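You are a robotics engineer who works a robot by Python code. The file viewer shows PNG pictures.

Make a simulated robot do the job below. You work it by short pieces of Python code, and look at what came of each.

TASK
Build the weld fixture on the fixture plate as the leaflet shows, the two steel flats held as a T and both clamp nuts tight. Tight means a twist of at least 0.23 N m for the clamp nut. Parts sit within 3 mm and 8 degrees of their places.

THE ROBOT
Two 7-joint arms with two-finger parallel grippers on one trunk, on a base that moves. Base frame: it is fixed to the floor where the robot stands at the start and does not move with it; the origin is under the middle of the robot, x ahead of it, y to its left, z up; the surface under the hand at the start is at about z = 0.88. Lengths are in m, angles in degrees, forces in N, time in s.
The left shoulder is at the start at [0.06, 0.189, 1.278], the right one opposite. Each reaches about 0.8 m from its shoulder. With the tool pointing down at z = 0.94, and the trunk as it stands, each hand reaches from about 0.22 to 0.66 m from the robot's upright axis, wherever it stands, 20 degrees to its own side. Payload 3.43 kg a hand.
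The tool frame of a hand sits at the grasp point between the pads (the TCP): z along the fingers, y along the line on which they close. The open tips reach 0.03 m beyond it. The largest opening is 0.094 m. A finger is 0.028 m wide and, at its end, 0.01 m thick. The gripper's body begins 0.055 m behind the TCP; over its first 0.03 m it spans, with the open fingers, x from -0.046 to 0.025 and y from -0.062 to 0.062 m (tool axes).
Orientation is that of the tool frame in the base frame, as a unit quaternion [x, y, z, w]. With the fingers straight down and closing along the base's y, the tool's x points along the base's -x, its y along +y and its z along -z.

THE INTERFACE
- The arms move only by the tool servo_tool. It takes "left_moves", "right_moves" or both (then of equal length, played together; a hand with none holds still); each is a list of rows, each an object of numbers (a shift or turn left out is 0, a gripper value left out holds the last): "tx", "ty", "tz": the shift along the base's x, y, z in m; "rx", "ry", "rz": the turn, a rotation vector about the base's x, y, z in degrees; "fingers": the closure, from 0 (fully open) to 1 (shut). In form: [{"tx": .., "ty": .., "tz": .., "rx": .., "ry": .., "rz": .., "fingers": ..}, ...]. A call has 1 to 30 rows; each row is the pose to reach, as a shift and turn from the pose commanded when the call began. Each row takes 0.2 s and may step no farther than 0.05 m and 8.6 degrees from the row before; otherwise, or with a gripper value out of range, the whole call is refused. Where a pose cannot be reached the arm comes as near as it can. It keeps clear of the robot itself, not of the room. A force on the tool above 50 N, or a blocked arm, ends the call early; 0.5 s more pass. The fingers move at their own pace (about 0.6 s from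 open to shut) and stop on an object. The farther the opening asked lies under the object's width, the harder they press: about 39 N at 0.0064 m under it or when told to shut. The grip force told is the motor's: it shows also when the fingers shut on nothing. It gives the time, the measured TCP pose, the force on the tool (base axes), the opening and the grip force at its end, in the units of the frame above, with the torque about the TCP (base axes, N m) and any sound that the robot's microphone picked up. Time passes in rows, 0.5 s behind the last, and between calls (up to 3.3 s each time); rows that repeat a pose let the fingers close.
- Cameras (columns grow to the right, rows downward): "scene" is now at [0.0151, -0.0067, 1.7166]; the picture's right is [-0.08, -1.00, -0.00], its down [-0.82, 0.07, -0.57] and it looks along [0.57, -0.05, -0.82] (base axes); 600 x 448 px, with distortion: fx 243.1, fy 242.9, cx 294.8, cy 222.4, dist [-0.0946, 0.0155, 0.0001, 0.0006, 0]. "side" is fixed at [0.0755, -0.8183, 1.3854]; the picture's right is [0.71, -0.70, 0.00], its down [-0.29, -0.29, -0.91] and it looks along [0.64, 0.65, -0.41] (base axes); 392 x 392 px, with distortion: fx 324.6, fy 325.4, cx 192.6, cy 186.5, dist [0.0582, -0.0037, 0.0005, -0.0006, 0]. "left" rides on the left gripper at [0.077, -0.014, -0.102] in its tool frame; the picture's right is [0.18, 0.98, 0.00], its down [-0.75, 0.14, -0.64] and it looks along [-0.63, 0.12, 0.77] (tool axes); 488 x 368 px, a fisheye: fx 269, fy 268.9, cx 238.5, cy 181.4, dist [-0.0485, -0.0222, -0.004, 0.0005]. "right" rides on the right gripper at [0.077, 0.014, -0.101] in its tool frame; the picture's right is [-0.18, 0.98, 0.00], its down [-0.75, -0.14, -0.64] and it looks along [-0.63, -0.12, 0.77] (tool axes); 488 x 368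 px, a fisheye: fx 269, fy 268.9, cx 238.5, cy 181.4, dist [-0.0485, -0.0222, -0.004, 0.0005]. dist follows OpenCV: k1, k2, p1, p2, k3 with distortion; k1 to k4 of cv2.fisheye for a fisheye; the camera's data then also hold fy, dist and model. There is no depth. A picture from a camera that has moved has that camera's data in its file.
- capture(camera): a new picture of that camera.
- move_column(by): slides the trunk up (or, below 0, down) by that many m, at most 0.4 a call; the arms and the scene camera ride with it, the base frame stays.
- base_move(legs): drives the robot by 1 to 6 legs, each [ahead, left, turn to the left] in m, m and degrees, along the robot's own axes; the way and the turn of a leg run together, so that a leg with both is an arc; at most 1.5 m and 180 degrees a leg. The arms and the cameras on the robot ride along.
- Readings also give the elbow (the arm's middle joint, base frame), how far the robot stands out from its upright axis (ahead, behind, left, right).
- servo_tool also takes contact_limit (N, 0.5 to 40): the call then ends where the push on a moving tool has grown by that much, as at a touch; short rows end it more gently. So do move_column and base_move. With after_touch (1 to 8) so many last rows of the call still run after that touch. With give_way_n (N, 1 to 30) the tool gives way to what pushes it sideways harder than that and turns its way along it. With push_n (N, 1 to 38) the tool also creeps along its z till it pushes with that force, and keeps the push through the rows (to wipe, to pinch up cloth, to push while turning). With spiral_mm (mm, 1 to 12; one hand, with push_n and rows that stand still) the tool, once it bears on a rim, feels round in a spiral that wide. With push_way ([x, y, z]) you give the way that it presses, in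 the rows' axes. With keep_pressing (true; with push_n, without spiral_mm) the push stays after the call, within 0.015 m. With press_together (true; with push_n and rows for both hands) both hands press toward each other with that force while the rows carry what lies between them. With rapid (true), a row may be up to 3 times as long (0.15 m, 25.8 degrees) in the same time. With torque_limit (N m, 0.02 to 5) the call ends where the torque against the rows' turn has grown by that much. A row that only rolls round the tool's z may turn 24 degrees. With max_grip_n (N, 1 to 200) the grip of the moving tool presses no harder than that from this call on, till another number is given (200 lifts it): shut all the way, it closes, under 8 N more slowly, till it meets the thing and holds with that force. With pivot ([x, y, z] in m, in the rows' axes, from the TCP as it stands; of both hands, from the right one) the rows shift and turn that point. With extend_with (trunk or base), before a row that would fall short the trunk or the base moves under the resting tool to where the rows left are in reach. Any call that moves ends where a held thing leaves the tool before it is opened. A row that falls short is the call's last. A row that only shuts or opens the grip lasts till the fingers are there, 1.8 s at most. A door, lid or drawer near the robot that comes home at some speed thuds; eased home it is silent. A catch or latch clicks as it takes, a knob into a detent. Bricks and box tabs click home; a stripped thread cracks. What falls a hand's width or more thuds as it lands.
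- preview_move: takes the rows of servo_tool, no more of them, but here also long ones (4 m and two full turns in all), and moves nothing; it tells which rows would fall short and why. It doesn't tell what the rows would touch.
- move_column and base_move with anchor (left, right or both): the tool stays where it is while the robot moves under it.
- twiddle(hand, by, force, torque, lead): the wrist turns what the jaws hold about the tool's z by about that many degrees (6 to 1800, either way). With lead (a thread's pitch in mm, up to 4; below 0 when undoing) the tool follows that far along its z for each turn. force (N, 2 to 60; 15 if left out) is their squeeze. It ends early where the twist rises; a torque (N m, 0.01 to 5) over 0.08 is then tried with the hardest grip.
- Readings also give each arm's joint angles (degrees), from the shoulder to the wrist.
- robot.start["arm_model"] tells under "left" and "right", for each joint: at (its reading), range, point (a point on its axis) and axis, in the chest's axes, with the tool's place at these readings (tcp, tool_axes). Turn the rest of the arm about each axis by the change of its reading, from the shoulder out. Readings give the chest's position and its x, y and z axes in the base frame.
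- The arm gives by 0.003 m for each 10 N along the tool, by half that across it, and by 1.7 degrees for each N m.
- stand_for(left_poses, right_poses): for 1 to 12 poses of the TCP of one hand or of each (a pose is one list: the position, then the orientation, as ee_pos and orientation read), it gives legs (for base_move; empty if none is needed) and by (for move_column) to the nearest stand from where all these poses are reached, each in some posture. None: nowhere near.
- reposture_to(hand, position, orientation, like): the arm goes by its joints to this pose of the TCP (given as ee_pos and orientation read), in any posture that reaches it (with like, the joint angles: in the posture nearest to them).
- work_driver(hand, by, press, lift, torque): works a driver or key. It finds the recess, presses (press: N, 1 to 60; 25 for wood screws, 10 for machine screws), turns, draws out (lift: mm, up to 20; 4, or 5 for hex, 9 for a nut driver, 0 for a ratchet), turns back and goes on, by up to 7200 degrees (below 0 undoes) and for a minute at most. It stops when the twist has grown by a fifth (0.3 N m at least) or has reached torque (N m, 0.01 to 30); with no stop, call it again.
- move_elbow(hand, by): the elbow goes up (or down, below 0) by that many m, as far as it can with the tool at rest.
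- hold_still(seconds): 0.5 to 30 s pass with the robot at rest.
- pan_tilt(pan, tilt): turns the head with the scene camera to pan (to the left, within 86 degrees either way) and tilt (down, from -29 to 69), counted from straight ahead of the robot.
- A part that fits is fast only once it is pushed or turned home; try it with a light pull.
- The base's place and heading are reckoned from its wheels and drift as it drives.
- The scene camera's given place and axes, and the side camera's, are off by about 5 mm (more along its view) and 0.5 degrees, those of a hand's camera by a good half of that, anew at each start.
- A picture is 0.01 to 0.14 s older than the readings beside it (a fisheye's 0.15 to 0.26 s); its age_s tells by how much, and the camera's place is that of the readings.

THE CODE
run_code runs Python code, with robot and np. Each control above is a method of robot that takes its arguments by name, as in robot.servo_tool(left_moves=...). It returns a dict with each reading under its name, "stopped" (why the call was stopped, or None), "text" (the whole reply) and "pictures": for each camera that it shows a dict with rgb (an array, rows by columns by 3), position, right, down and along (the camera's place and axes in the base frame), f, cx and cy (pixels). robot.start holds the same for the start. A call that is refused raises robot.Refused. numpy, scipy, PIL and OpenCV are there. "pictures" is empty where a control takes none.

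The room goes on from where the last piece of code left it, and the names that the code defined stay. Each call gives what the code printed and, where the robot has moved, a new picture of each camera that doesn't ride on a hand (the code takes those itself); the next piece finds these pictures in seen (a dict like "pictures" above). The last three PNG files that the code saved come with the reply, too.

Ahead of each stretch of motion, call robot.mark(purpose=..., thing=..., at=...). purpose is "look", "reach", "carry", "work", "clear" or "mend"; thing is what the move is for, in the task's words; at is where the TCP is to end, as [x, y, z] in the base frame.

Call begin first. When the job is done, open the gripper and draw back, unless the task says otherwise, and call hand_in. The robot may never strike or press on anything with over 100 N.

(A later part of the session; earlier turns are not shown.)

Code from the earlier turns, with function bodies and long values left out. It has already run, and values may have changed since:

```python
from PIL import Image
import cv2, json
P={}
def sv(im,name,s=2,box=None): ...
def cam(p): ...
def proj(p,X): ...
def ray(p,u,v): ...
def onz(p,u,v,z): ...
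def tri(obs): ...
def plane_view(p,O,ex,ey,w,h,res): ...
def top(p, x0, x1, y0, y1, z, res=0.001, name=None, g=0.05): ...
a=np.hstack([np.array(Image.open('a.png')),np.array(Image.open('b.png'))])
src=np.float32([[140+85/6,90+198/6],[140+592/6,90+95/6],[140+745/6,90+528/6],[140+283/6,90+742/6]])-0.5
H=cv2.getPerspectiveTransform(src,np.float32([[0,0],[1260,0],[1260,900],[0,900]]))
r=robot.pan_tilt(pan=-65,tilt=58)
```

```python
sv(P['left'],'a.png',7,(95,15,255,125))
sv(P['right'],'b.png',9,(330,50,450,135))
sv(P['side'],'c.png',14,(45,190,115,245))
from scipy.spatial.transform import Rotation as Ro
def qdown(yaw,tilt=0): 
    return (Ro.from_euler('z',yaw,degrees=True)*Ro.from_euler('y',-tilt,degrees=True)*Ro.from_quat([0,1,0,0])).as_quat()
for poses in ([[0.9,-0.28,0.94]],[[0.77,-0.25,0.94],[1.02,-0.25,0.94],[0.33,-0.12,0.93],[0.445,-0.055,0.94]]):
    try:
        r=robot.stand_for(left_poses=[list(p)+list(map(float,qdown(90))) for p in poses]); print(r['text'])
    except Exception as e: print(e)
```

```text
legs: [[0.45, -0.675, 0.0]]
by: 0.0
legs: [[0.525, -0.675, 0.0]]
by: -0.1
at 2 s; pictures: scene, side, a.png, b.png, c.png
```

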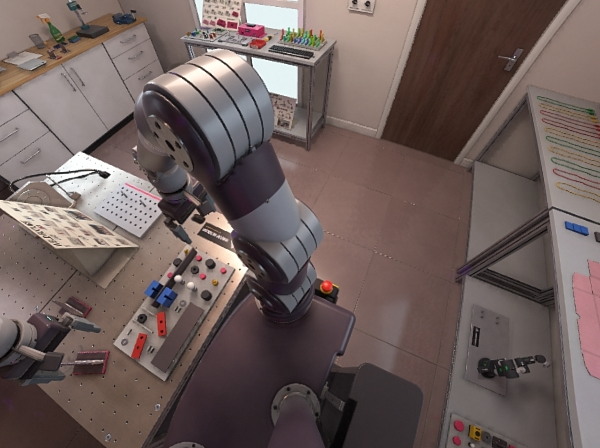

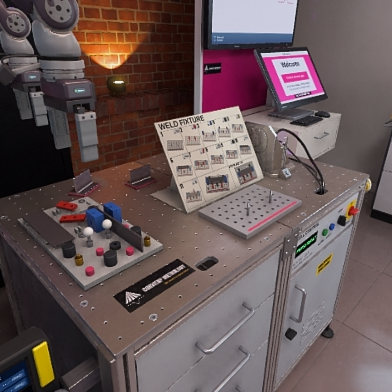

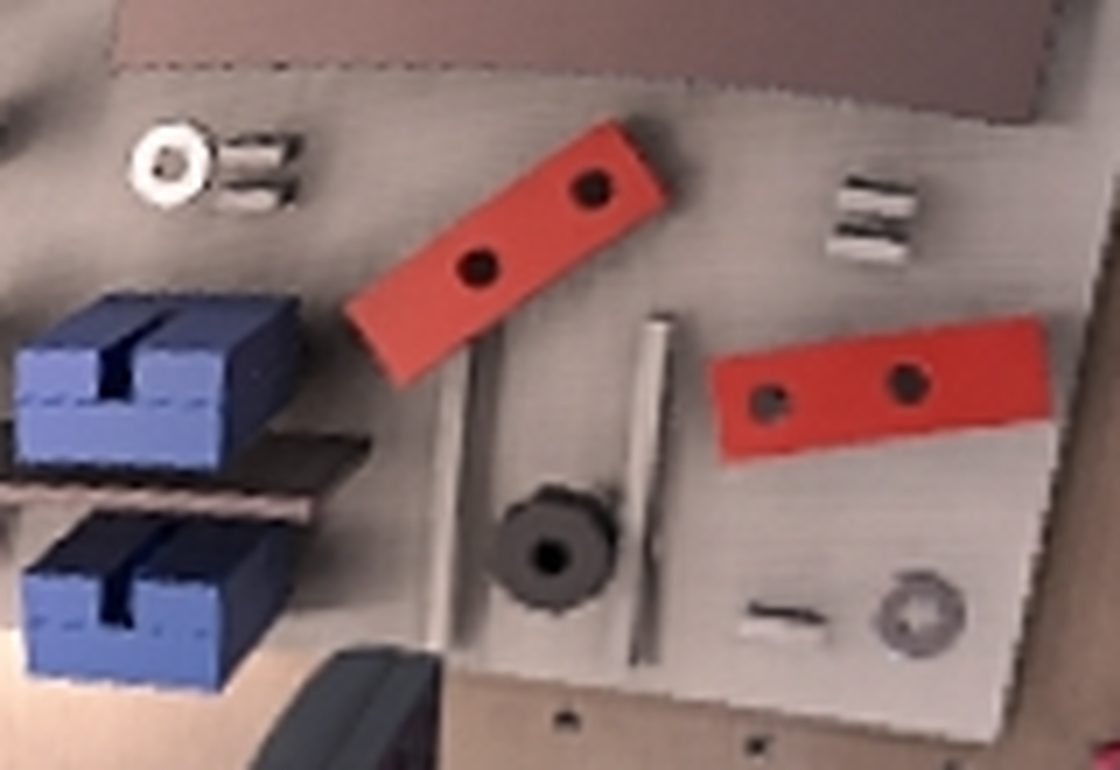

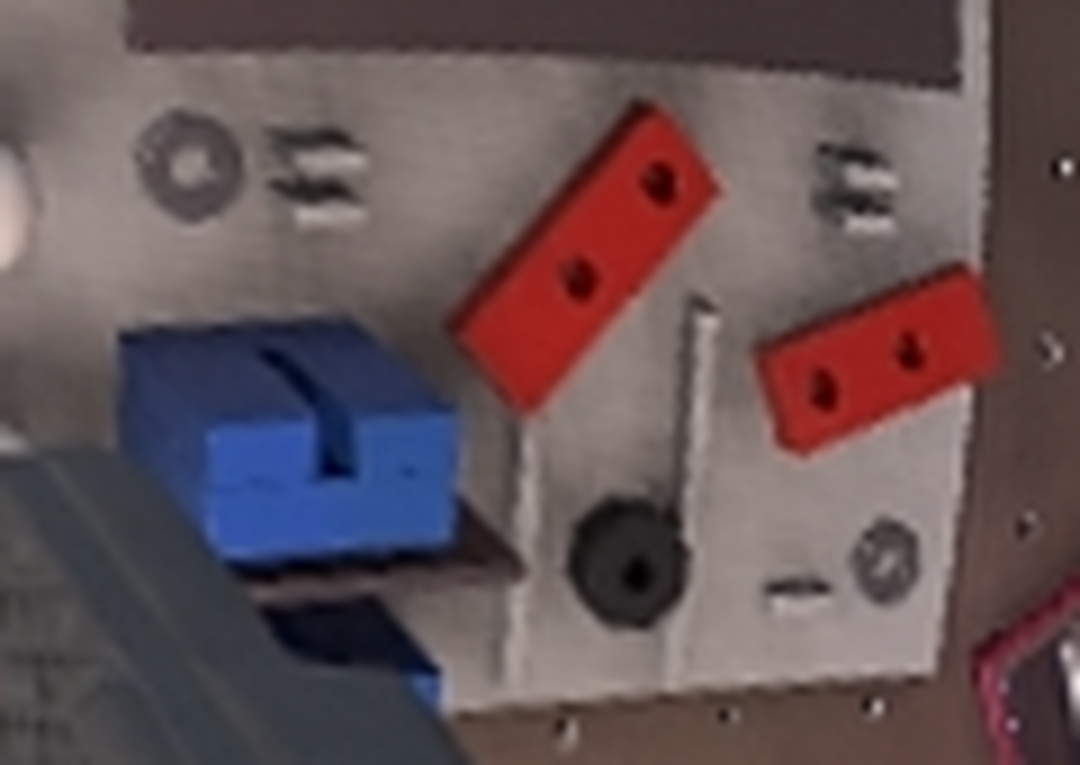

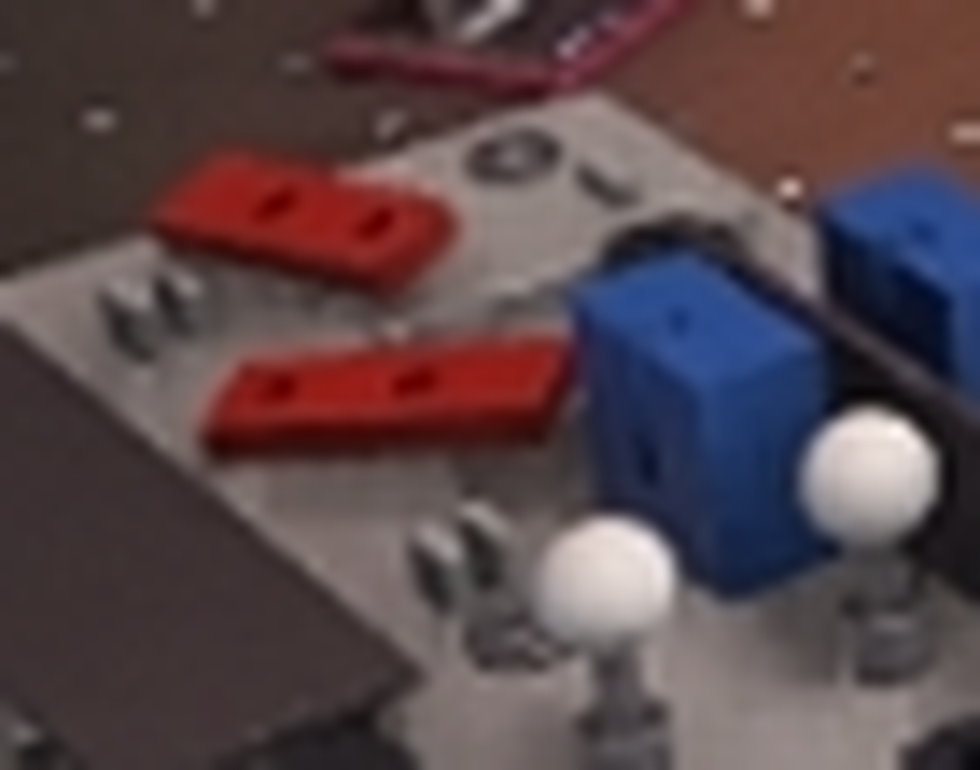

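```python
robot.mark(purpose="reach",thing="stand beside the fixture plate and leaflet",at=[0.895,-0.567,1.2])
r=robot.pan_tilt(pan=55,tilt=58)
r=robot.base_move(legs=[[-0.37,0,0],[0,-0.58,0],[0.25,-0.12,0]])
print(r['text'])
P['scene3']=robot.capture(camera='scene')['pictures']['scene']
P['left3']=robot.capture(camera='left')['pictures']['left']
top(P['scene3'],-0.4,1.2,-1.0,0.4,0.885,0.0016,'a.png',0.1)
sv(P['left3'],'b.png',2)
```

```text
time: 11.4
left_ee_pos: [0.2833, -0.5674, 1.2009]
left_orientation: [-0.001, 1.0, 0.001, -0.001]
left_contact_force: [0.1, 0.4, -0.9]
left_moment: [-0.02, 0.0, 0.0]
left_gripper_width: 0.094
left_finger_force: 0.1
left_joint angles: [-11.2, 11.5, 9.6, 112.5, 0.0, 46.5, 11.2]
left_elbow: [0.0648, -0.5259, 1.5707]
right_ee_pos: [0.222, -0.9351, 1.2162]
right_orientation: [-0.002, 1.0, 0.001, -0.001]
right_contact_force: [0.0, -0.2, 0.2]
right_moment: [-0.01, 0.03, 0.0]
right_gripper_width: 0.0937
right_finger_force: 0.1
right_joint angles: [11.9, -1.6, 12.6, 123.2, 0.0, 45.9, -11.9]
right_elbow: [0.0071, -0.893, 1.5883]
trunk travel left (down, up): [-0.85, 0.14]
robot x, y, heading: [-0.1148, -0.6912, 0.2]
stands out: [0.445, 0.259, 0.265, 0.309]
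chest position: [-0.1095, -0.6914, 1.2776]
chest axes: [[1.0, 0.0038, -0.0021], [-0.0038, 1.0, 0.0008], [0.0021, -0.0007, 1.0]]
head pan, tilt: [55.0, 58.0]
at 11 s; pictures: scene, side, a.png, b.png
```

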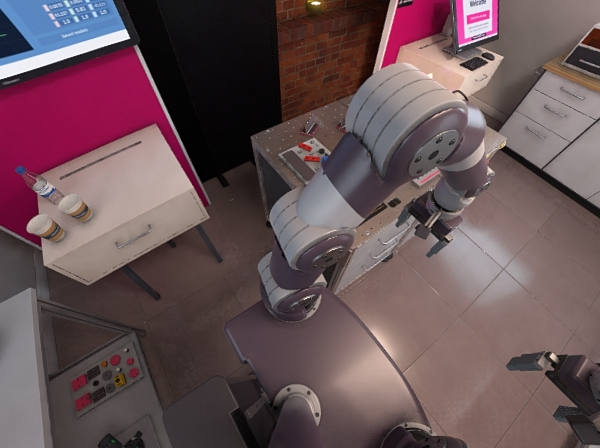

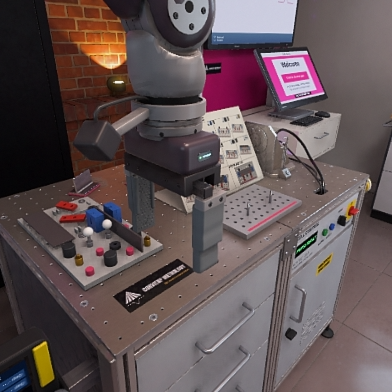

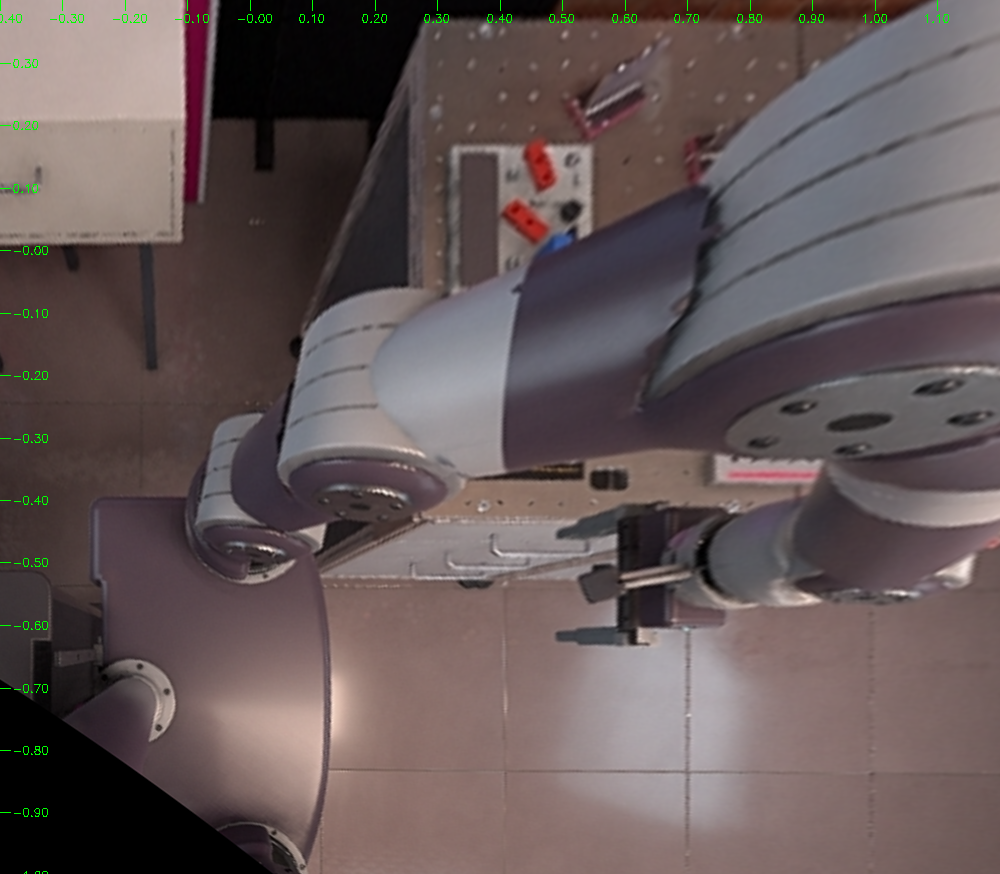

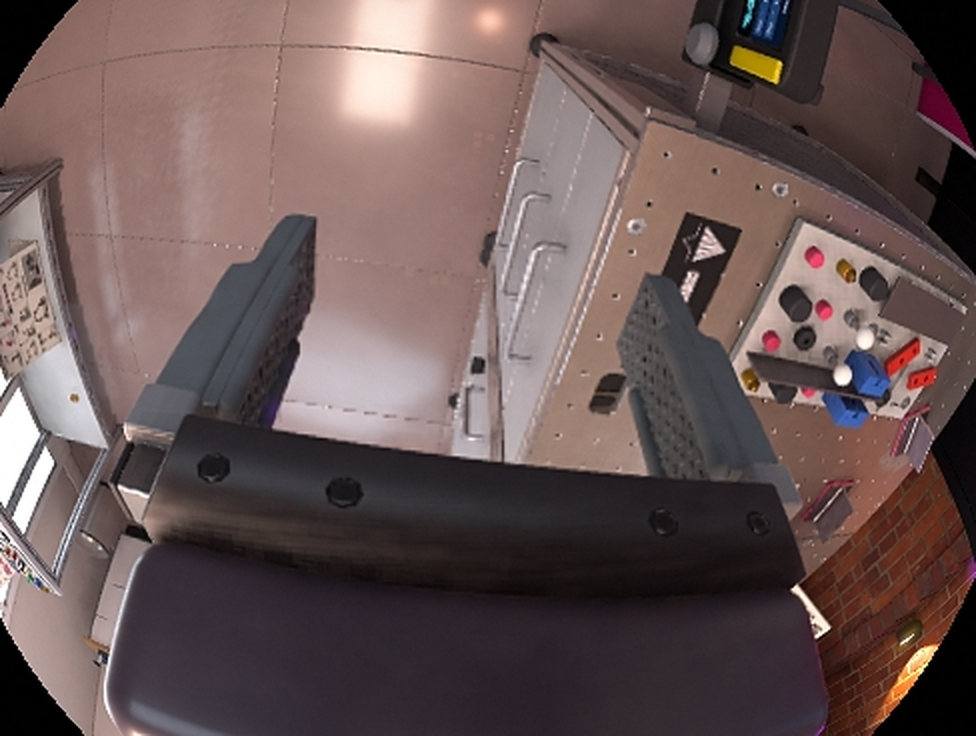

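```python
print('corner',onz(P['left3'],652/2,115/2,0.885),onz(P['left3'],527/2,458/2,0.885))
print('handle near end',tri([(P['left3'],537/2,246/2),(P['side'],207,353)]))
print('handle far end',tri([(P['left3'],509/2,355/2),(P['side'],254,313)]))
print('handle2',tri([(P['left3'],523/2,197/2),(P['scene3'],384,244)]))
print('foot',onz(P['left3'],532/2,42/2,0.02),onz(P['left3'],482/2,247/2,0.02))
sv(P['side'],'a.png',4,(150,200,392,392))
sv(seen['side'],'b.png',5,(60,80,260,290))
top(P['left3'],0.1,0.9,-0.7,0.2,0.885,0.001,'c.png',0.05)
```

```text
corner [ 0.26722987 -0.42559715  0.885     ] [ 0.68372532 -0.42789841  0.885     ]
handle near end (array([ 0.4917864 , -0.44722805,  0.7032426 ]), [array([ 0.8, -1.4]), array([ 1.5, -1. ])])
handle far end (array([ 0.69333668, -0.43775544,  0.67676418]), [array([ 0.1, -0.3]), array([ 0.3, -0.3])])
handle2 (array([ 0.32820859, -0.51511667,  0.98364179]), [array([9.7, 2. ]), array([2.6, 2.9])])
foot [ 0.28702514 -0.43398817  0.02      ] [ 0.85754326 -0.44021452  0.02      ]
at 11 s; pictures: a.png, b.png, c.png
```

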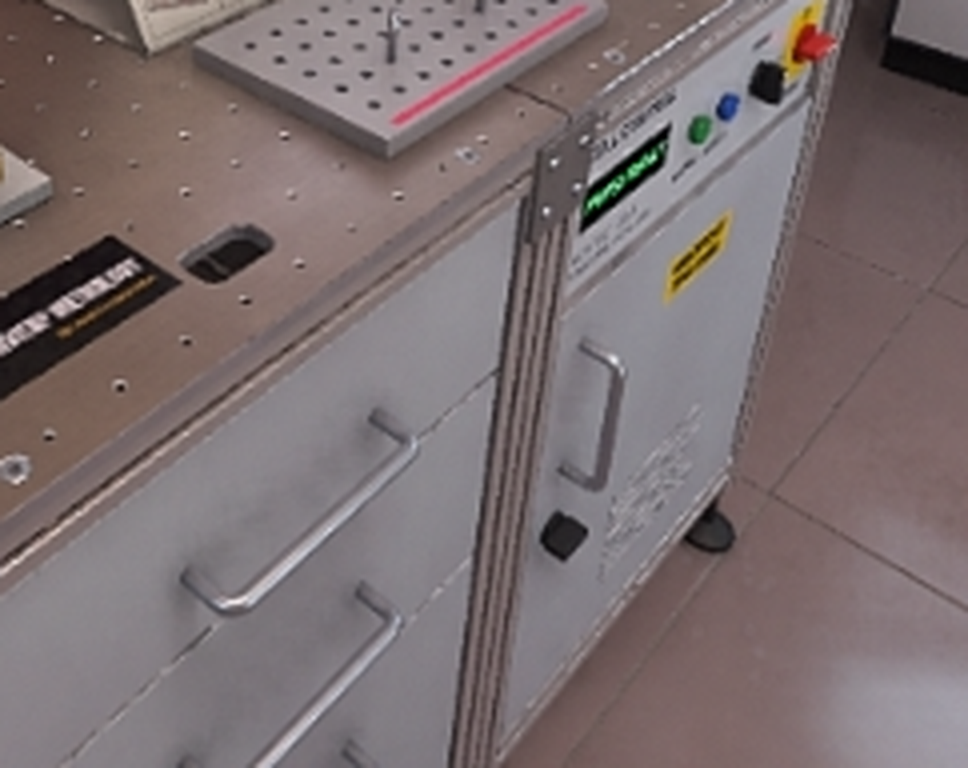

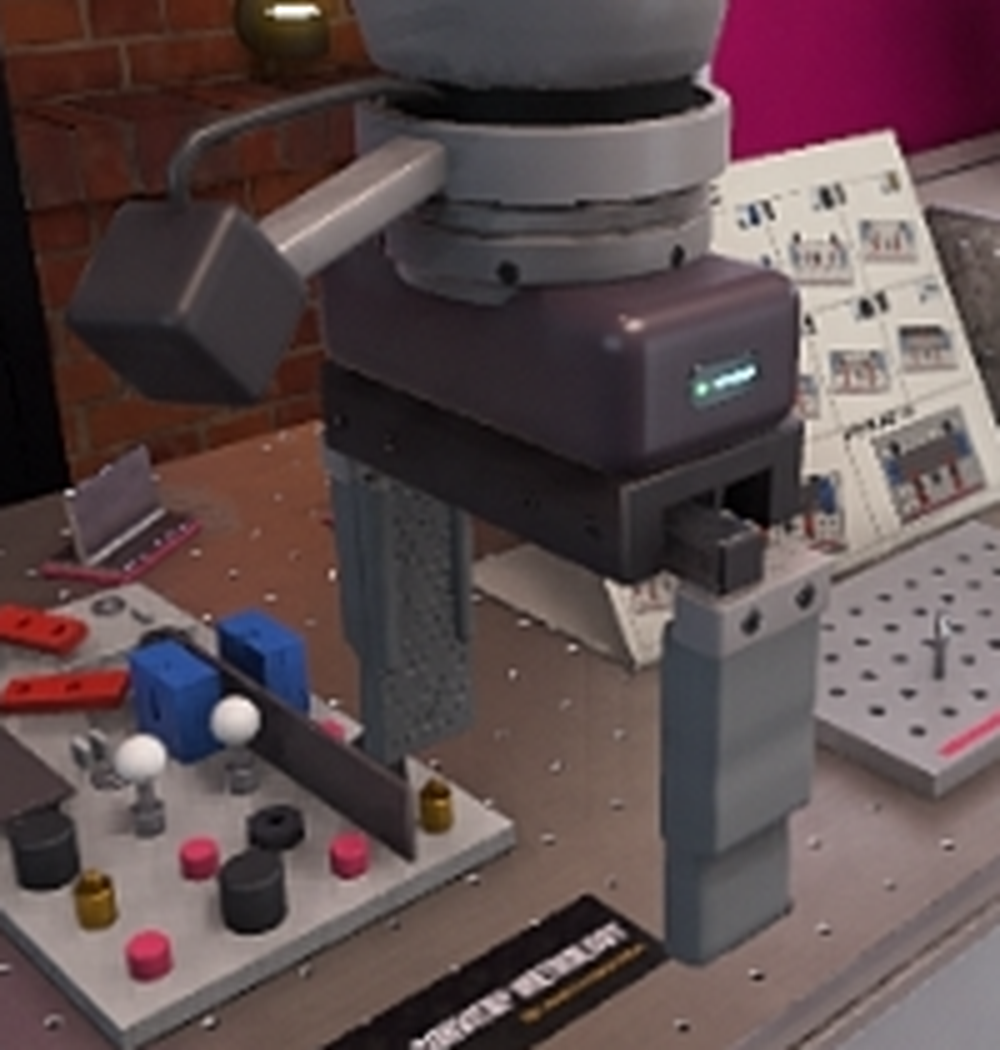

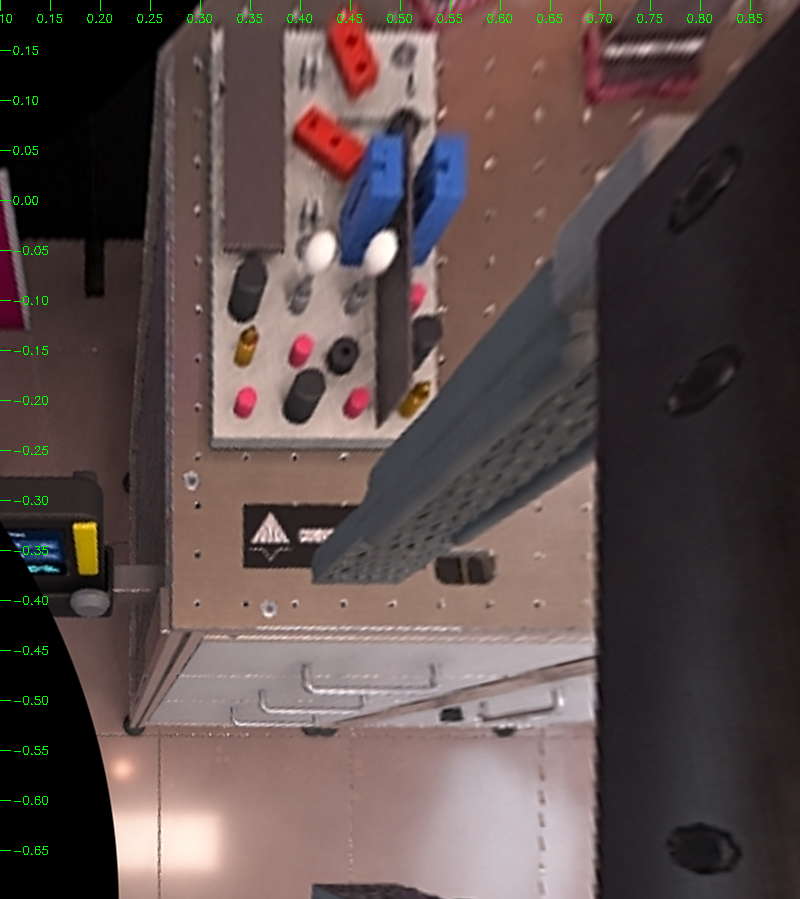

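```python
def sf(poses):
    try:
        r=robot.stand_for(left_poses=[list(map(float,p[:3]))+list(map(float,qdown(*p[3:]))) for p in poses]); print(r['text'].replace('\n',' '))
    except Exception as e: print(e)
base=[[0.77,-0.24,0.95,90],[1.02,-0.24,0.95,0],[0.34,-0.11,0.93,90],[0.45,-0.045,0.95,0]]
sf(base)
sf(base+[[0.35,0.03,0.93,90]])
sf(base+[[0.35,0.03,0.93,90],[0.495,0.045,0.93,90]])
sf(base+[[0.35,0.03,0.93,90],[0.5,0.13,0.93,90]])
sf(base+[[0.35,0.03,0.93,90],[0.5,0.13,0.93,90,10]])
sf([[0.5,0.13,0.93,90]])
sf([[0.5,0.10,0.93,90]])
sf([[0.5,0.08,0.93,90]])
sf([[0.5,0.06,0.93,90]])
sf([[0.62,0.08,0.93,90]])
```

```text
legs: [[0.675, 0.0, 0.0]] by: -0.1
legs: None by: None
legs: None by: None
legs: None by: None
legs: None by: None
legs: [[0.075, 0.525, 0.0], [0.0, 0.0, -15.0]] by: 0.0
legs: [[0.075, 0.45, 0.0], [0.0, 0.0, -15.0]] by: -0.1
legs: [[0.075, 0.45, 0.0], [0.0, 0.0, -15.0]] by: -0.1
legs: [[0.075, 0.45, 0.0], [0.0, 0.0, -15.0]] by: 0.0
legs: [[0.15, 0.6, 0.0], [0.0, 0.0, -90.0]] by: 0.0
at 11 s; pictures: scene, side
```

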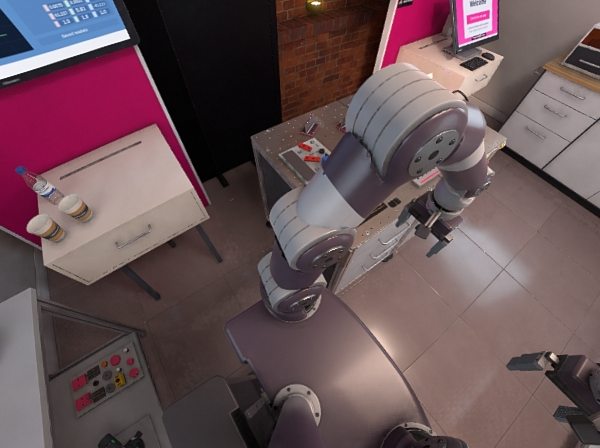

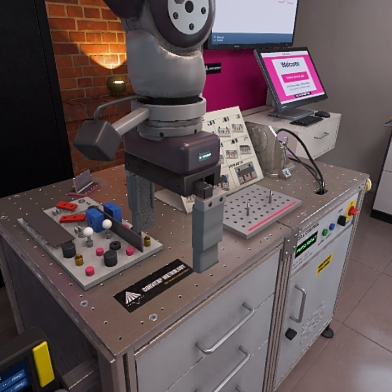

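```python
robot.mark(purpose="reach",thing="stand beside the fixture plate and leaflet",at=[0.883,-0.566,1.2])
r=robot.base_move(legs=[[0.60,-0.002,0]])
print(r['text'])
last=r
P['scene4']=robot.capture(camera='scene')['pictures']['scene']
P['left4']=robot.capture(camera='left')['pictures']['left']
sv(P['left4'],'b.png',2)
top(P['left4'],0.6,1.25,-0.7,0.0,0.90,0.0008,'c.png',0.05)
```

```text
time: 15.4
left_ee_pos: [0.8585, -0.5631, 1.2014]
left_orientation: [-0.004, 1.0, 0.001, -0.001]
left_contact_force: [-0.1, 0.4, 0.5]
left_moment: [-0.01, 0.03, 0.0]
left_gripper_width: 0.094
left_finger_force: 0.0
left_joint angles: [-11.2, 11.5, 9.6, 112.5, 0.0, 46.5, 11.2]
left_elbow: [0.6397, -0.524, 1.5691]
right_ee_pos: [0.7977, -0.932, 1.2167]
right_orientation: [-0.004, 1.0, 0.001, -0.002]
right_contact_force: [-0.3, -0.6, 0.2]
right_moment: [-0.02, -0.04, -0.02]
right_gripper_width: 0.0937
right_finger_force: 0.1
right_joint angles: [11.9, -1.6, 12.6, 123.2, 0.0, 45.9, -11.9]
right_elbow: [0.5817, -0.8887, 1.5842]
trunk travel left (down, up): [-0.85, 0.14]
robot x, y, heading: [0.4626, -0.6886, 0.3]
stands out: [0.445, 0.252, 0.265, 0.308]
chest position: [0.465, -0.6887, 1.2772]
chest axes: [[1.0, 0.0065, -0.0017], [-0.0065, 1.0, 0.0003], [0.0017, -0.0003, 1.0]]
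head pan, tilt: [55.0, 58.0]
at 15 s; pictures: scene, side, b.png, c.png
```

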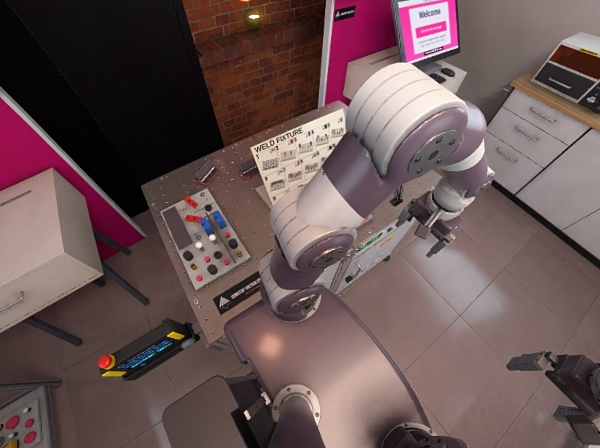

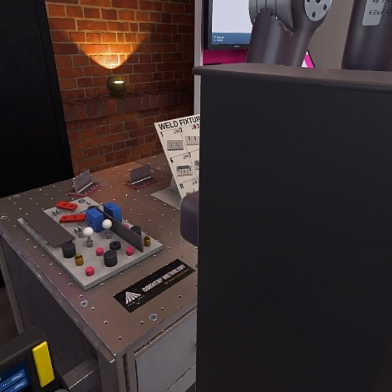

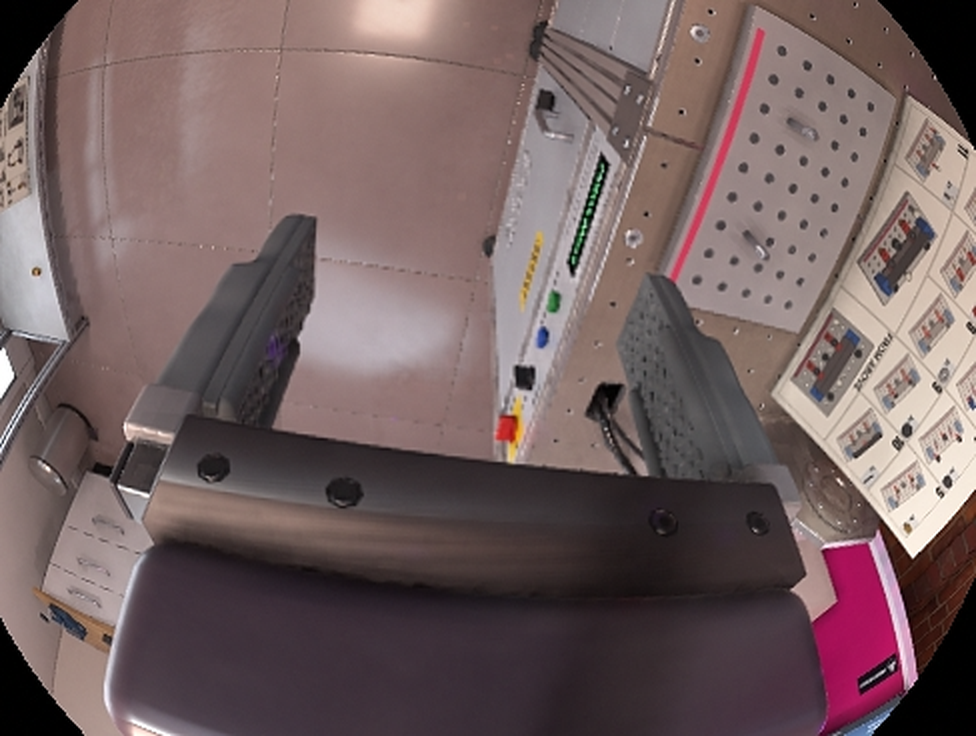

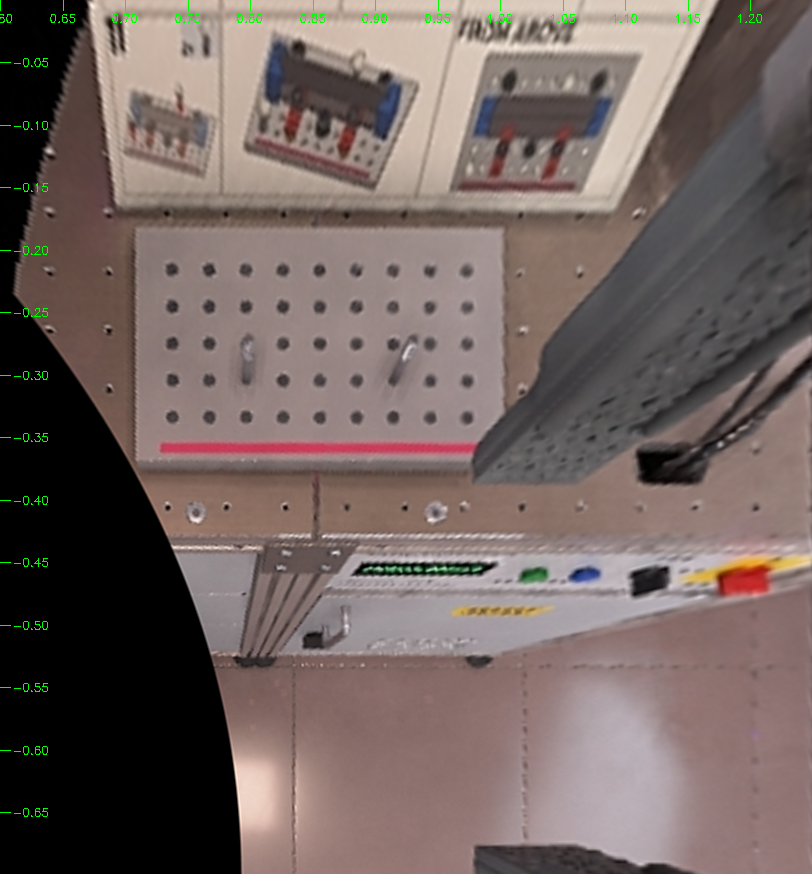

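```python
BL=onz(P['left4'],907/2,90/2,0.886); BR=onz(P['left4'],772/2,392/2,0.886); print(BL,BR)
def online_x(p,u,v,x):
    t,d=ray(p,u,v); return t+d*(x-t[0])/d[0]
TR=online_x(P['left4'],915/2,558/2,BR[0]); TL=online_x(P['scene4'],249.5,148,BL[0]); print(TR,TL)
ex=(BR-BL)/np.linalg.norm(BR-BL); up=(TR-BR); Hh=np.linalg.norm(up); up/=Hh; print(Hh,up)
Image.fromarray(plane_view(P['left4'],BL+up*Hh,ex,-up,np.linalg.norm(BR-BL),Hh,0.00033)).save('a.png')

# ---- arm model
AM=robot.start['arm_model']['left']
def fk(q,chest_p,chest_R):
    T=np.eye(4)
    pts=[]
    for i in range(7):
        a=np.array(AM['axis'][i]);a=a/np.linalg.norm(a); p=np.array(AM['point'][i])
        pts.append((T@np.r_[p,1])[:3])
        R=Ro.from_rotvec(a*np.radians(q[i]-AM['at'][i])).as_matrix()
        M=np.eye(4);M[:3,:3]=R;M[:3,3]=p-R@p
        T=T@M
    pos=(T@np.r_[AM['tcp'],1])[:3]; R=T[:3,:3]@np.array(AM['tool_axes']).T
    return chest_p+chest_R@pos, chest_R@R,[chest_p+chest_R@p for p in pts]
def chest(r): return np.array(r['chest position']),np.array(r['chest axes']).T
print(fk(last['left_joint angles'],*chest(last))[:2])
from scipy.optimize import least_squares
def ik(pos,R,q0=None,dz=0):
    cp,cR=chest(last); cp=cp+[0,0,dz]; lo,hi=np.array(AM['range']).T
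    q0=np.clip(np.array(last['left_joint angles'] if q0 is None else q0,float),lo+.1,hi-.1)
    def f(q):
        p,Rm,_=fk(q,cp,cR)
        return np.r_[(p-pos)*1000,Ro.from_matrix(Rm@R.as_matrix().T).as_rotvec()*200,(q-q0)*0.002]
    s=least_squares(f,q0,bounds=(lo,hi)); return s.x.round(1),np.linalg.norm(s.fun[:3]).round(1),np.degrees(np.linalg.norm(s.fun[3:6])/200).round(1)
def RD(yaw,tilt=0): return Ro.from_quat(qdown(yaw,tilt))
for pos,yaw,tilt in [([0.88,-0.21,1.11],90,40),([0.88,-0.22,1.11],70,40),([0.33,-0.215,0.93],90,0),([0.98,-0.245,0.95],90,0),([0.98,-0.245,0.95],-90,0),([0.33,0.03,0.93],90,0),([0.48,0.13,0.92],90,10)]:
    print(pos,yaw,tilt,ik(np.array(pos),RD(yaw,tilt),[60,40,10,90,0,40,0]))
top(P['scene4'],0.2,0.7,-0.45,0.25,0.90,0.0008,'b.png',0.05)
```

```text
[ 0.68481108 -0.15147717  0.886     ] [ 1.09866897 -0.15234635  0.886     ]
[ 1.09866897 -0.00627478  1.14567816] [ 0.68481108 -0.01273425  1.15721432]
0.2979423588312567 [0.         0.49026789 0.8715718 ]
(array([ 0.85696868, -0.56311137,  1.2020392 ]), array([[-9.99999258e-01, -6.44561667e-03, -2.50814118e-03],
       [-6.44576305e-03,  1.00000036e+00,  3.43581984e-04],
       [ 2.50784272e-03,  3.48696561e-04, -9.99998910e-01]]))
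[0.88, -0.21, 1.11] 90 40 (array([ 23.4,  11.6,  58.3,  71. , -64.3,  40.7, 117.7]), np.float64(0.0), np.float64(0.0))
[0.88, -0.22, 1.11] 70 40 (array([ 26.1,  34.2,   6.3, 118.3,  70.4, -28. , -31.9]), np.float64(0.0), np.float64(0.0))
[0.33, -0.215, 0.93] 90 0 (array([123.7,  46.3,  27. ,  99.9,   0.3,   6.8, -34.4]), np.float64(0.0), np.float64(0.0))
[0.98, -0.245, 0.95] 90 0 (array([28.7, 72.2,  4.2, 60.6,  0. , 42.9, 60.9]), np.float64(0.0), np.float64(0.0))
[0.98, -0.245, 0.95] -90 0 (array([  28.7,   72.2,    4.3,   60.6,    0. ,   42.9, -119.1]), np.float64(0.0), np.float64(0.0))
[0.33, 0.03, 0.93] 90 0 (array([109.6,  92.9, -12.3,  44.4,   0. ,  55. , -20. ]), np.float64(0.2), np.float64(0.1))
[0.48, 0.13, 0.92] 90 10 (array([ 93.7, 105.1, -12.4,  19.6,   0.9,  54.7,  -4.5]), np.float64(11.5), np.float64(3.0))
at 15 s; pictures: a.png, b.png
```

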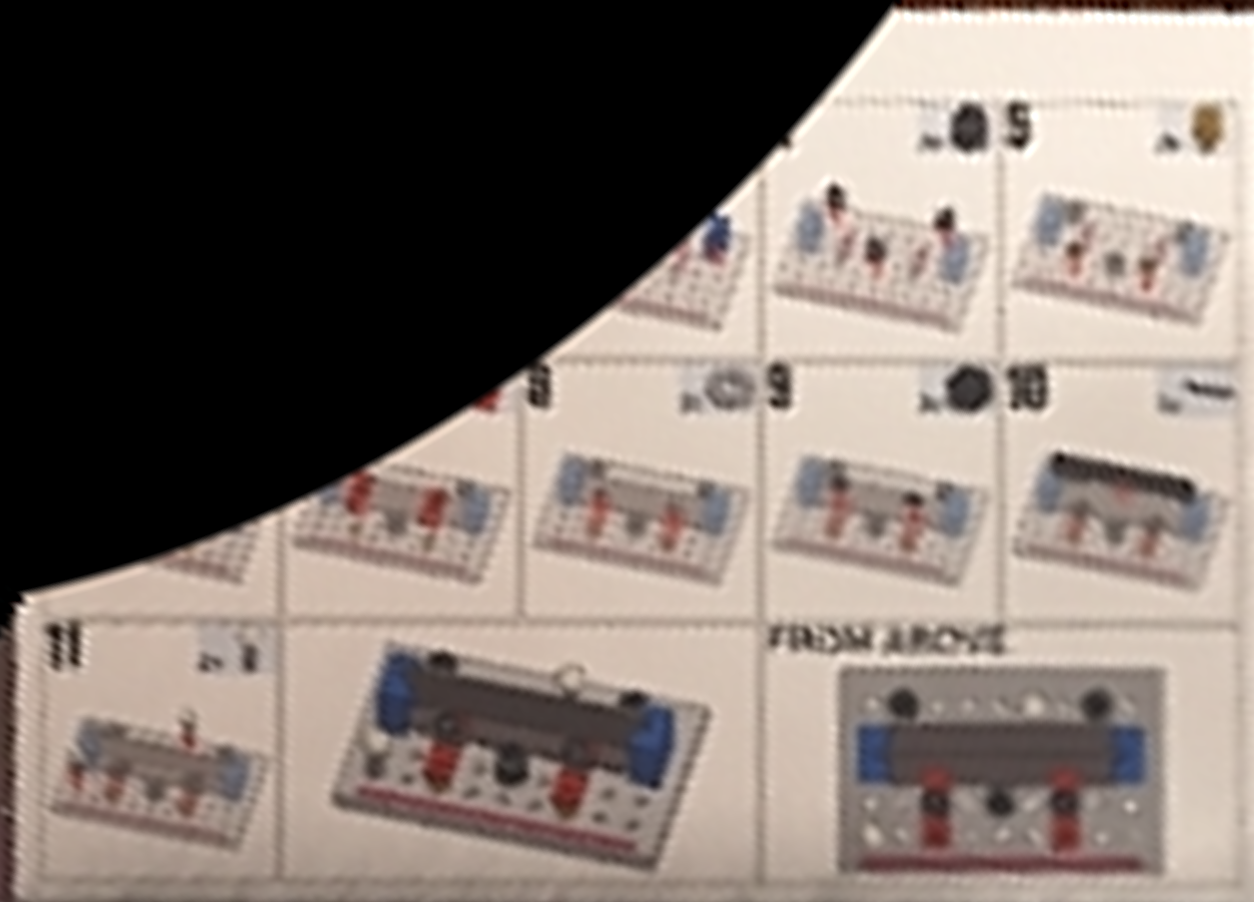

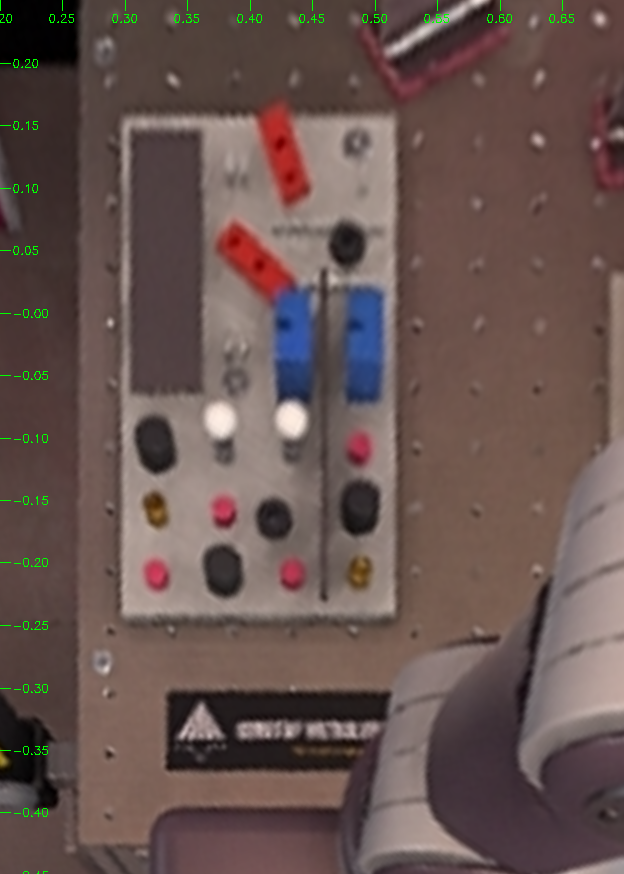

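```python
def Rq(q): return Ro.from_quat(q)
# hand-eye from the given data
p=P['left4']; Rt=Rq(last['left_orientation']); 
HE_t=Rt.inv().apply(p['position']-np.array(last['left_ee_pos'])); HE_R=cam(p)[0]@Rt.as_matrix()
print(HE_t,HE_R)
def vcam(pos,R):
    d=dict(P['left4']); M=HE_R@R.as_matrix().T
    d.update(position=np.array(pos)+R.apply(HE_t),right=M[0],down=M[1],along=M[2]); return d
mask=np.zeros((368,488),np.uint8)
for poly in [[(290,212),(319,212),(315,330),(280,430),(120,430),(158,376),(230,262)],[(643,270),(667,272),(703,332),(800,465),(800,500),(648,480),(614,345)],[(120,420),(185,414),(800,485),(976,600),(976,736),(0,736),(0,600)]]:
    cv2.fillPoly(mask,[np.int32(np.array(poly)/2)],1)
W=np.linalg.norm(BR-BL)
uu,vv=np.meshgrid(np.linspace(0.015,W-0.015,30),np.linspace(0.01,Hh-0.04,20))
G=BL+uu[...,None]*ex+vv[...,None]*up
res=[]
for yaw in [70,80,90,100]:
 for tilt in [30,40,50,60]:
  for x in np.arange(0.80,0.96,0.02):
   for y in np.arange(-0.34,-0.14,0.02):
    for z in np.arange(1.04,1.2,0.02):
      R=RD(yaw,tilt); c=vcam([x,y,z],R); uv=proj(c,G)
      ok=(uv[...,0]>0)&(uv[...,0]<487)&(uv[...,1]>0)&(uv[...,1]<367)
      iu=np.clip(uv.astype(int),0,[487,367]); ok&=mask[iu[...,1],iu[...,0]]==0
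      if ok.mean()>0.97:
        su=np.linalg.norm(np.diff(uv,axis=1),axis=-1)/(uu[0,1]-uu[0,0]); sv_=np.linalg.norm(np.diff(uv,axis=0),axis=-1)/(vv[1,0]-vv[0,0])
        res.append((round(np.percentile(np.r_[su.ravel(),sv_.ravel()],20)),round(ok.mean(),3),yaw,tilt,round(x,2),round(y,2),round(z,2)))
res.sort(reverse=True)
for t in [30,40,50,60]: print([tuple(map(float,a)) for a in res if a[3]==t][:4])
```

```text
[ 0.07690781 -0.0128845  -0.10067308] [[ 0.18275544  0.98315391  0.0029712 ]
 [-0.75455536  0.14219807 -0.64064492]
 [-0.63027506  0.11483941  0.76783153]]
[(636.0, 0.972, 70.0, 30.0, 0.94, -0.22, 1.18)]
[(606.0, 0.975, 70.0, 40.0, 0.92, -0.28, 1.18), (606.0, 0.973, 70.0, 40.0, 0.94, -0.28, 1.18), (605.0, 0.973, 70.0, 40.0, 0.9, -0.28, 1.18)]
[(571.0, 0.977, 70.0, 50.0, 0.94, -0.34, 1.16), (571.0, 0.977, 70.0, 50.0, 0.92, -0.34, 1.16), (568.0, 0.977, 70.0, 50.0, 0.9, -0.34, 1.16), (565.0, 0.977, 70.0, 50.0, 0.88, -0.34, 1.16)]
[]
at 15 s; pictures: none, as the robot has not moved
```

```python
pts=[]
for (u0,u1,v0,v1) in [(0.02,0.33,0.18,0.265),(0.02,0.17,0.10,0.18)]:
    uu,vv=np.meshgrid(np.linspace(u0,u1,14),np.linspace(v0,v1,5)); pts.append((BL+uu[...,None]*ex+vv[...,None]*up).reshape(-1,3))
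G=np.vstack(pts); res=[]
nrm=np.cross(ex,up)
for yaw in [70,80,90]:
 for tilt in [30,40,50]:
  R=RD(yaw,tilt)
  for x in np.arange(0.76,0.92,0.02):
   for y in np.arange(-0.26,-0.06,0.02):
    for z in np.arange(1.06,1.24,0.02):
      if (np.array([x,y,z])-BL)@nrm<0.11: continue
      c=vcam([x,y,z],R); uv=proj(c,G)
      ok=(uv[...,0]>0)&(uv[...,0]<487)&(uv[...,1]>0)&(uv[...,1]<367)
      iu=np.clip(uv.astype(int),0,[487,367]); ok&=mask[iu[...,1],iu[...,0]]==0
      if ok.mean()>0.96:
        s=np.r_[np.linalg.norm(proj(c,G+ex*.001)-uv,axis=-1),np.linalg.norm(proj(c,G+up*.001)-uv,axis=-1)]*1000
        res.append((round(np.percentile(s,20)),round(ok.mean(),3),yaw,tilt,round(x,2),round(y,2),round(z,2)))
res.sort(reverse=True)
for t in [30,40,50]: print([tuple(map(float,a)) for a in res if a[3]==t][:4])
```

```text
[(801.0, 0.964, 90.0, 30.0, 0.78, -0.16, 1.18), (797.0, 0.971, 70.0, 30.0, 0.92, -0.14, 1.16), (788.0, 0.979, 70.0, 30.0, 0.9, -0.14, 1.18), (786.0, 0.964, 70.0, 30.0, 0.92, -0.16, 1.16)]
[(884.0, 0.964, 90.0, 40.0, 0.76, -0.16, 1.14), (862.0, 0.964, 70.0, 40.0, 0.92, -0.14, 1.14), (826.0, 0.964, 90.0, 40.0, 0.78, -0.18, 1.16), (825.0, 0.979, 70.0, 40.0, 0.9, -0.16, 1.16)]
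[(870.0, 0.964, 70.0, 50.0, 0.9, -0.16, 1.14), (847.0, 0.971, 70.0, 50.0, 0.88, -0.18, 1.14), (844.0, 0.971, 70.0, 50.0, 0.92, -0.16, 1.14), (831.0, 0.979, 70.0, 50.0, 0.9, -0.18, 1.14)]
at 15 s; pictures: none, as the robot has not moved
```

```python
from scipy.spatial.transform import Slerp
from scipy.interpolate import PchipInterpolator
CMD={'p':np.array(last['left_ee_pos']),'R':Rq(last['left_orientation'])}
LOG=[]
def brief(r):
    R=Rq(r['left_orientation']); zz=R.apply([0,0,1]); xx=R.apply([1,0,0])
    print('t',r['time'],'pos',r['left_ee_pos'],'yaw %.1f'%np.degrees(np.arctan2(-xx[1],-xx[0])),'z',zz.round(3),'F',r['left_contact_force'],'M',r['left_moment'],'w',r['left_gripper_width'],'g',r['left_finger_force'],'stop',r['stopped'])
    known=('time','left_','right_','trunk','robot x','stands','chest','head','at ')
    for l in r['text'].split('\n'):
        if not l.startswith(known): print('  >>',l)
def mkrows(poses,fing=None):
    rows=[]
    for i,(p,R) in enumerate(poses):
        d=np.array(p)-CMD['p']; rv=np.degrees((R*CMD['R'].inv()).as_rotvec())
        row=dict(tx=float(d[0]),ty=float(d[1]),tz=float(d[2]),rx=float(rv[0]),ry=float(rv[1]),rz=float(rv[2]))
        if fing is not None and fing[i] is not None: row['fingers']=float(fing[i])
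        rows.append(row)
    return rows
def path(way,vmax=0.04,wmax=7.5,rad=0.03,n=None,ease=True):
    """way: list of (pos,R); corners rounded; returns row poses"""
    ps=[CMD['p']]+[np.array(w[0],float) for w in way]; Rs=[CMD['R']]
    for w in way: Rs.append(w[1] if w[1] is not None else Rs[-1])
    cost=[max(np.linalg.norm(ps[i+1]-ps[i])/vmax,np.degrees((Rs[i+1]*Rs[i].inv()).magnitude())/wmax,1e-3) for i in range(len(way))]
    S=np.r_[0,np.cumsum(cost)]; sl=Slerp(S,Ro.concatenate(Rs))
    ss=np.linspace(0,S[-1],600); Pp=np.stack([np.interp(ss,S,np.array(ps)[:,k]) for k in range(3)],1)
    for i in range(1,len(ps)-1):
        l0=np.linalg.norm(ps[i]-ps[i-1]); l1=np.linalg.norm(ps[i+1]-ps[i])
        if min(l0,l1)<1e-4: continue
        rr=min(rad,0.45*l0,0.45*l1); s0=S[i]-cost[i-1]*rr/l0; s1=S[i]+cost[i]*rr/l1
        a=ps[i]+(ps[i-1]-ps[i])*rr/l0; b=ps[i]+(ps[i+1]-ps[i])*rr/l1
        m=(ss>s0)&(ss<s1); t=np.interp(ss[m],[s0,S[i],s1],[0,.5,1])[:,None]
        Pp[m]=(1-t)**2*a+2*t*(1-t)*ps[i]+t**2*b
    N=n or int(np.ceil(S[-1]+(1.3 if ease and S[-1]>0.6 else 0)))
    N=max(N,1); wts=np.ones(N)
    if ease and N>=3: wts[0]=0.55; wts[-1]=0.35
    if ease and N>=5: wts[-2]=0.8
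    s=np.cumsum(wts)/wts.sum()*S[-1]; s[-1]=S[-1]
    return [(np.array([np.interp(x,ss,Pp[:,k]) for k in range(3)]),sl([x])[0]) for x in s]
def play(poses,fing=None,quiet=False,**kw):
    global last
    r=robot.servo_tool(left_moves=mkrows(poses,fing),**kw); last=r; LOG.append(r['text'])
    if r['stopped'] or 'push_n' in kw or 'give_way_n' in kw:
        CMD['p']=np.array(r['left_ee_pos']); CMD['R']=Rq(r['left_orientation'])
    else: CMD['p'],CMD['R']=np.array(poses[-1][0]),poses[-1][1]
    if not quiet: brief(r)
    return r
def fw(w): return float(np.clip(1-w/0.094,0,1))
def go(way,width=None,fstart=0,prev=False,vmax=0.04,wmax=7.5,rad=0.03,n=None,**kw):
    poses=path(way,vmax,wmax,rad,n)
    fing=None
    if width is not None: fing=[fw(width) if i>=fstart else None for i in range(len(poses))]
    if prev:
        print(len(poses),robot.preview_move(left_moves=mkrows(poses[:30]))['text']); return
    while len(poses)>30:
        r=play(poses[:30],fing and fing[:30],**kw); poses=poses[30:]; fing=fing and fing[30:]
        if r['stopped']: return r
    return play(poses,fing,**kw)
PIC={}
def snap(name,c='left'):
    r=robot.capture(camera=c); p=dict(r['pictures'][c]); p['tcp']=np.array(last['left_ee_pos']); p['R']=Rq(last['left_orientation']); p['w']=last['left_gripper_width']; PIC[name]=p; return p
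tgt=([0.78,-0.17,1.15],RD(90,40))
go([tgt],prev=True)
```

```text
15 every row is in reach
at 15 s; pictures: scene, side
```

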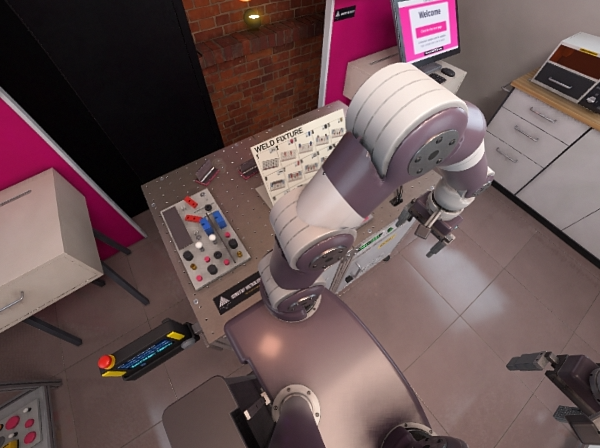

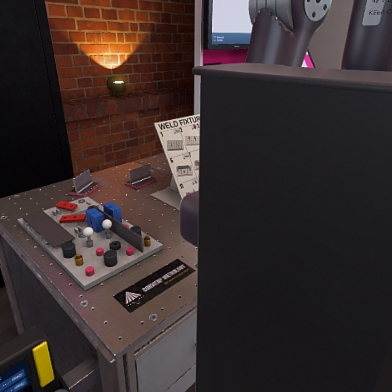

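```python
robot.mark(purpose="look",thing="leaflet",at=tgt[0])
go([tgt]); p=snap('leaf1'); print(last['left_joint angles'])
sv(p,'a.png',2)
Image.fromarray(plane_view(p,BL+up*Hh,ex,-up,W,Hh,0.00028)).save('b.png')
```

```text
t 18.8 pos [0.7779, -0.1677, 1.1499] yaw 89.9 z [ 0.002  0.642 -0.767] F [0.1, -0.4, 0.5] M [0.0, 0.02, -0.01] w 0.094 g 0.0 stop None
  >> left joints allow a turn about the tool's z of: [310.0, -70.0]
[37.5, -0.8, 51.2, 95.1, -77.8, 31.2, 120.5]
at 19 s; pictures: scene, side, a.png, b.png
```

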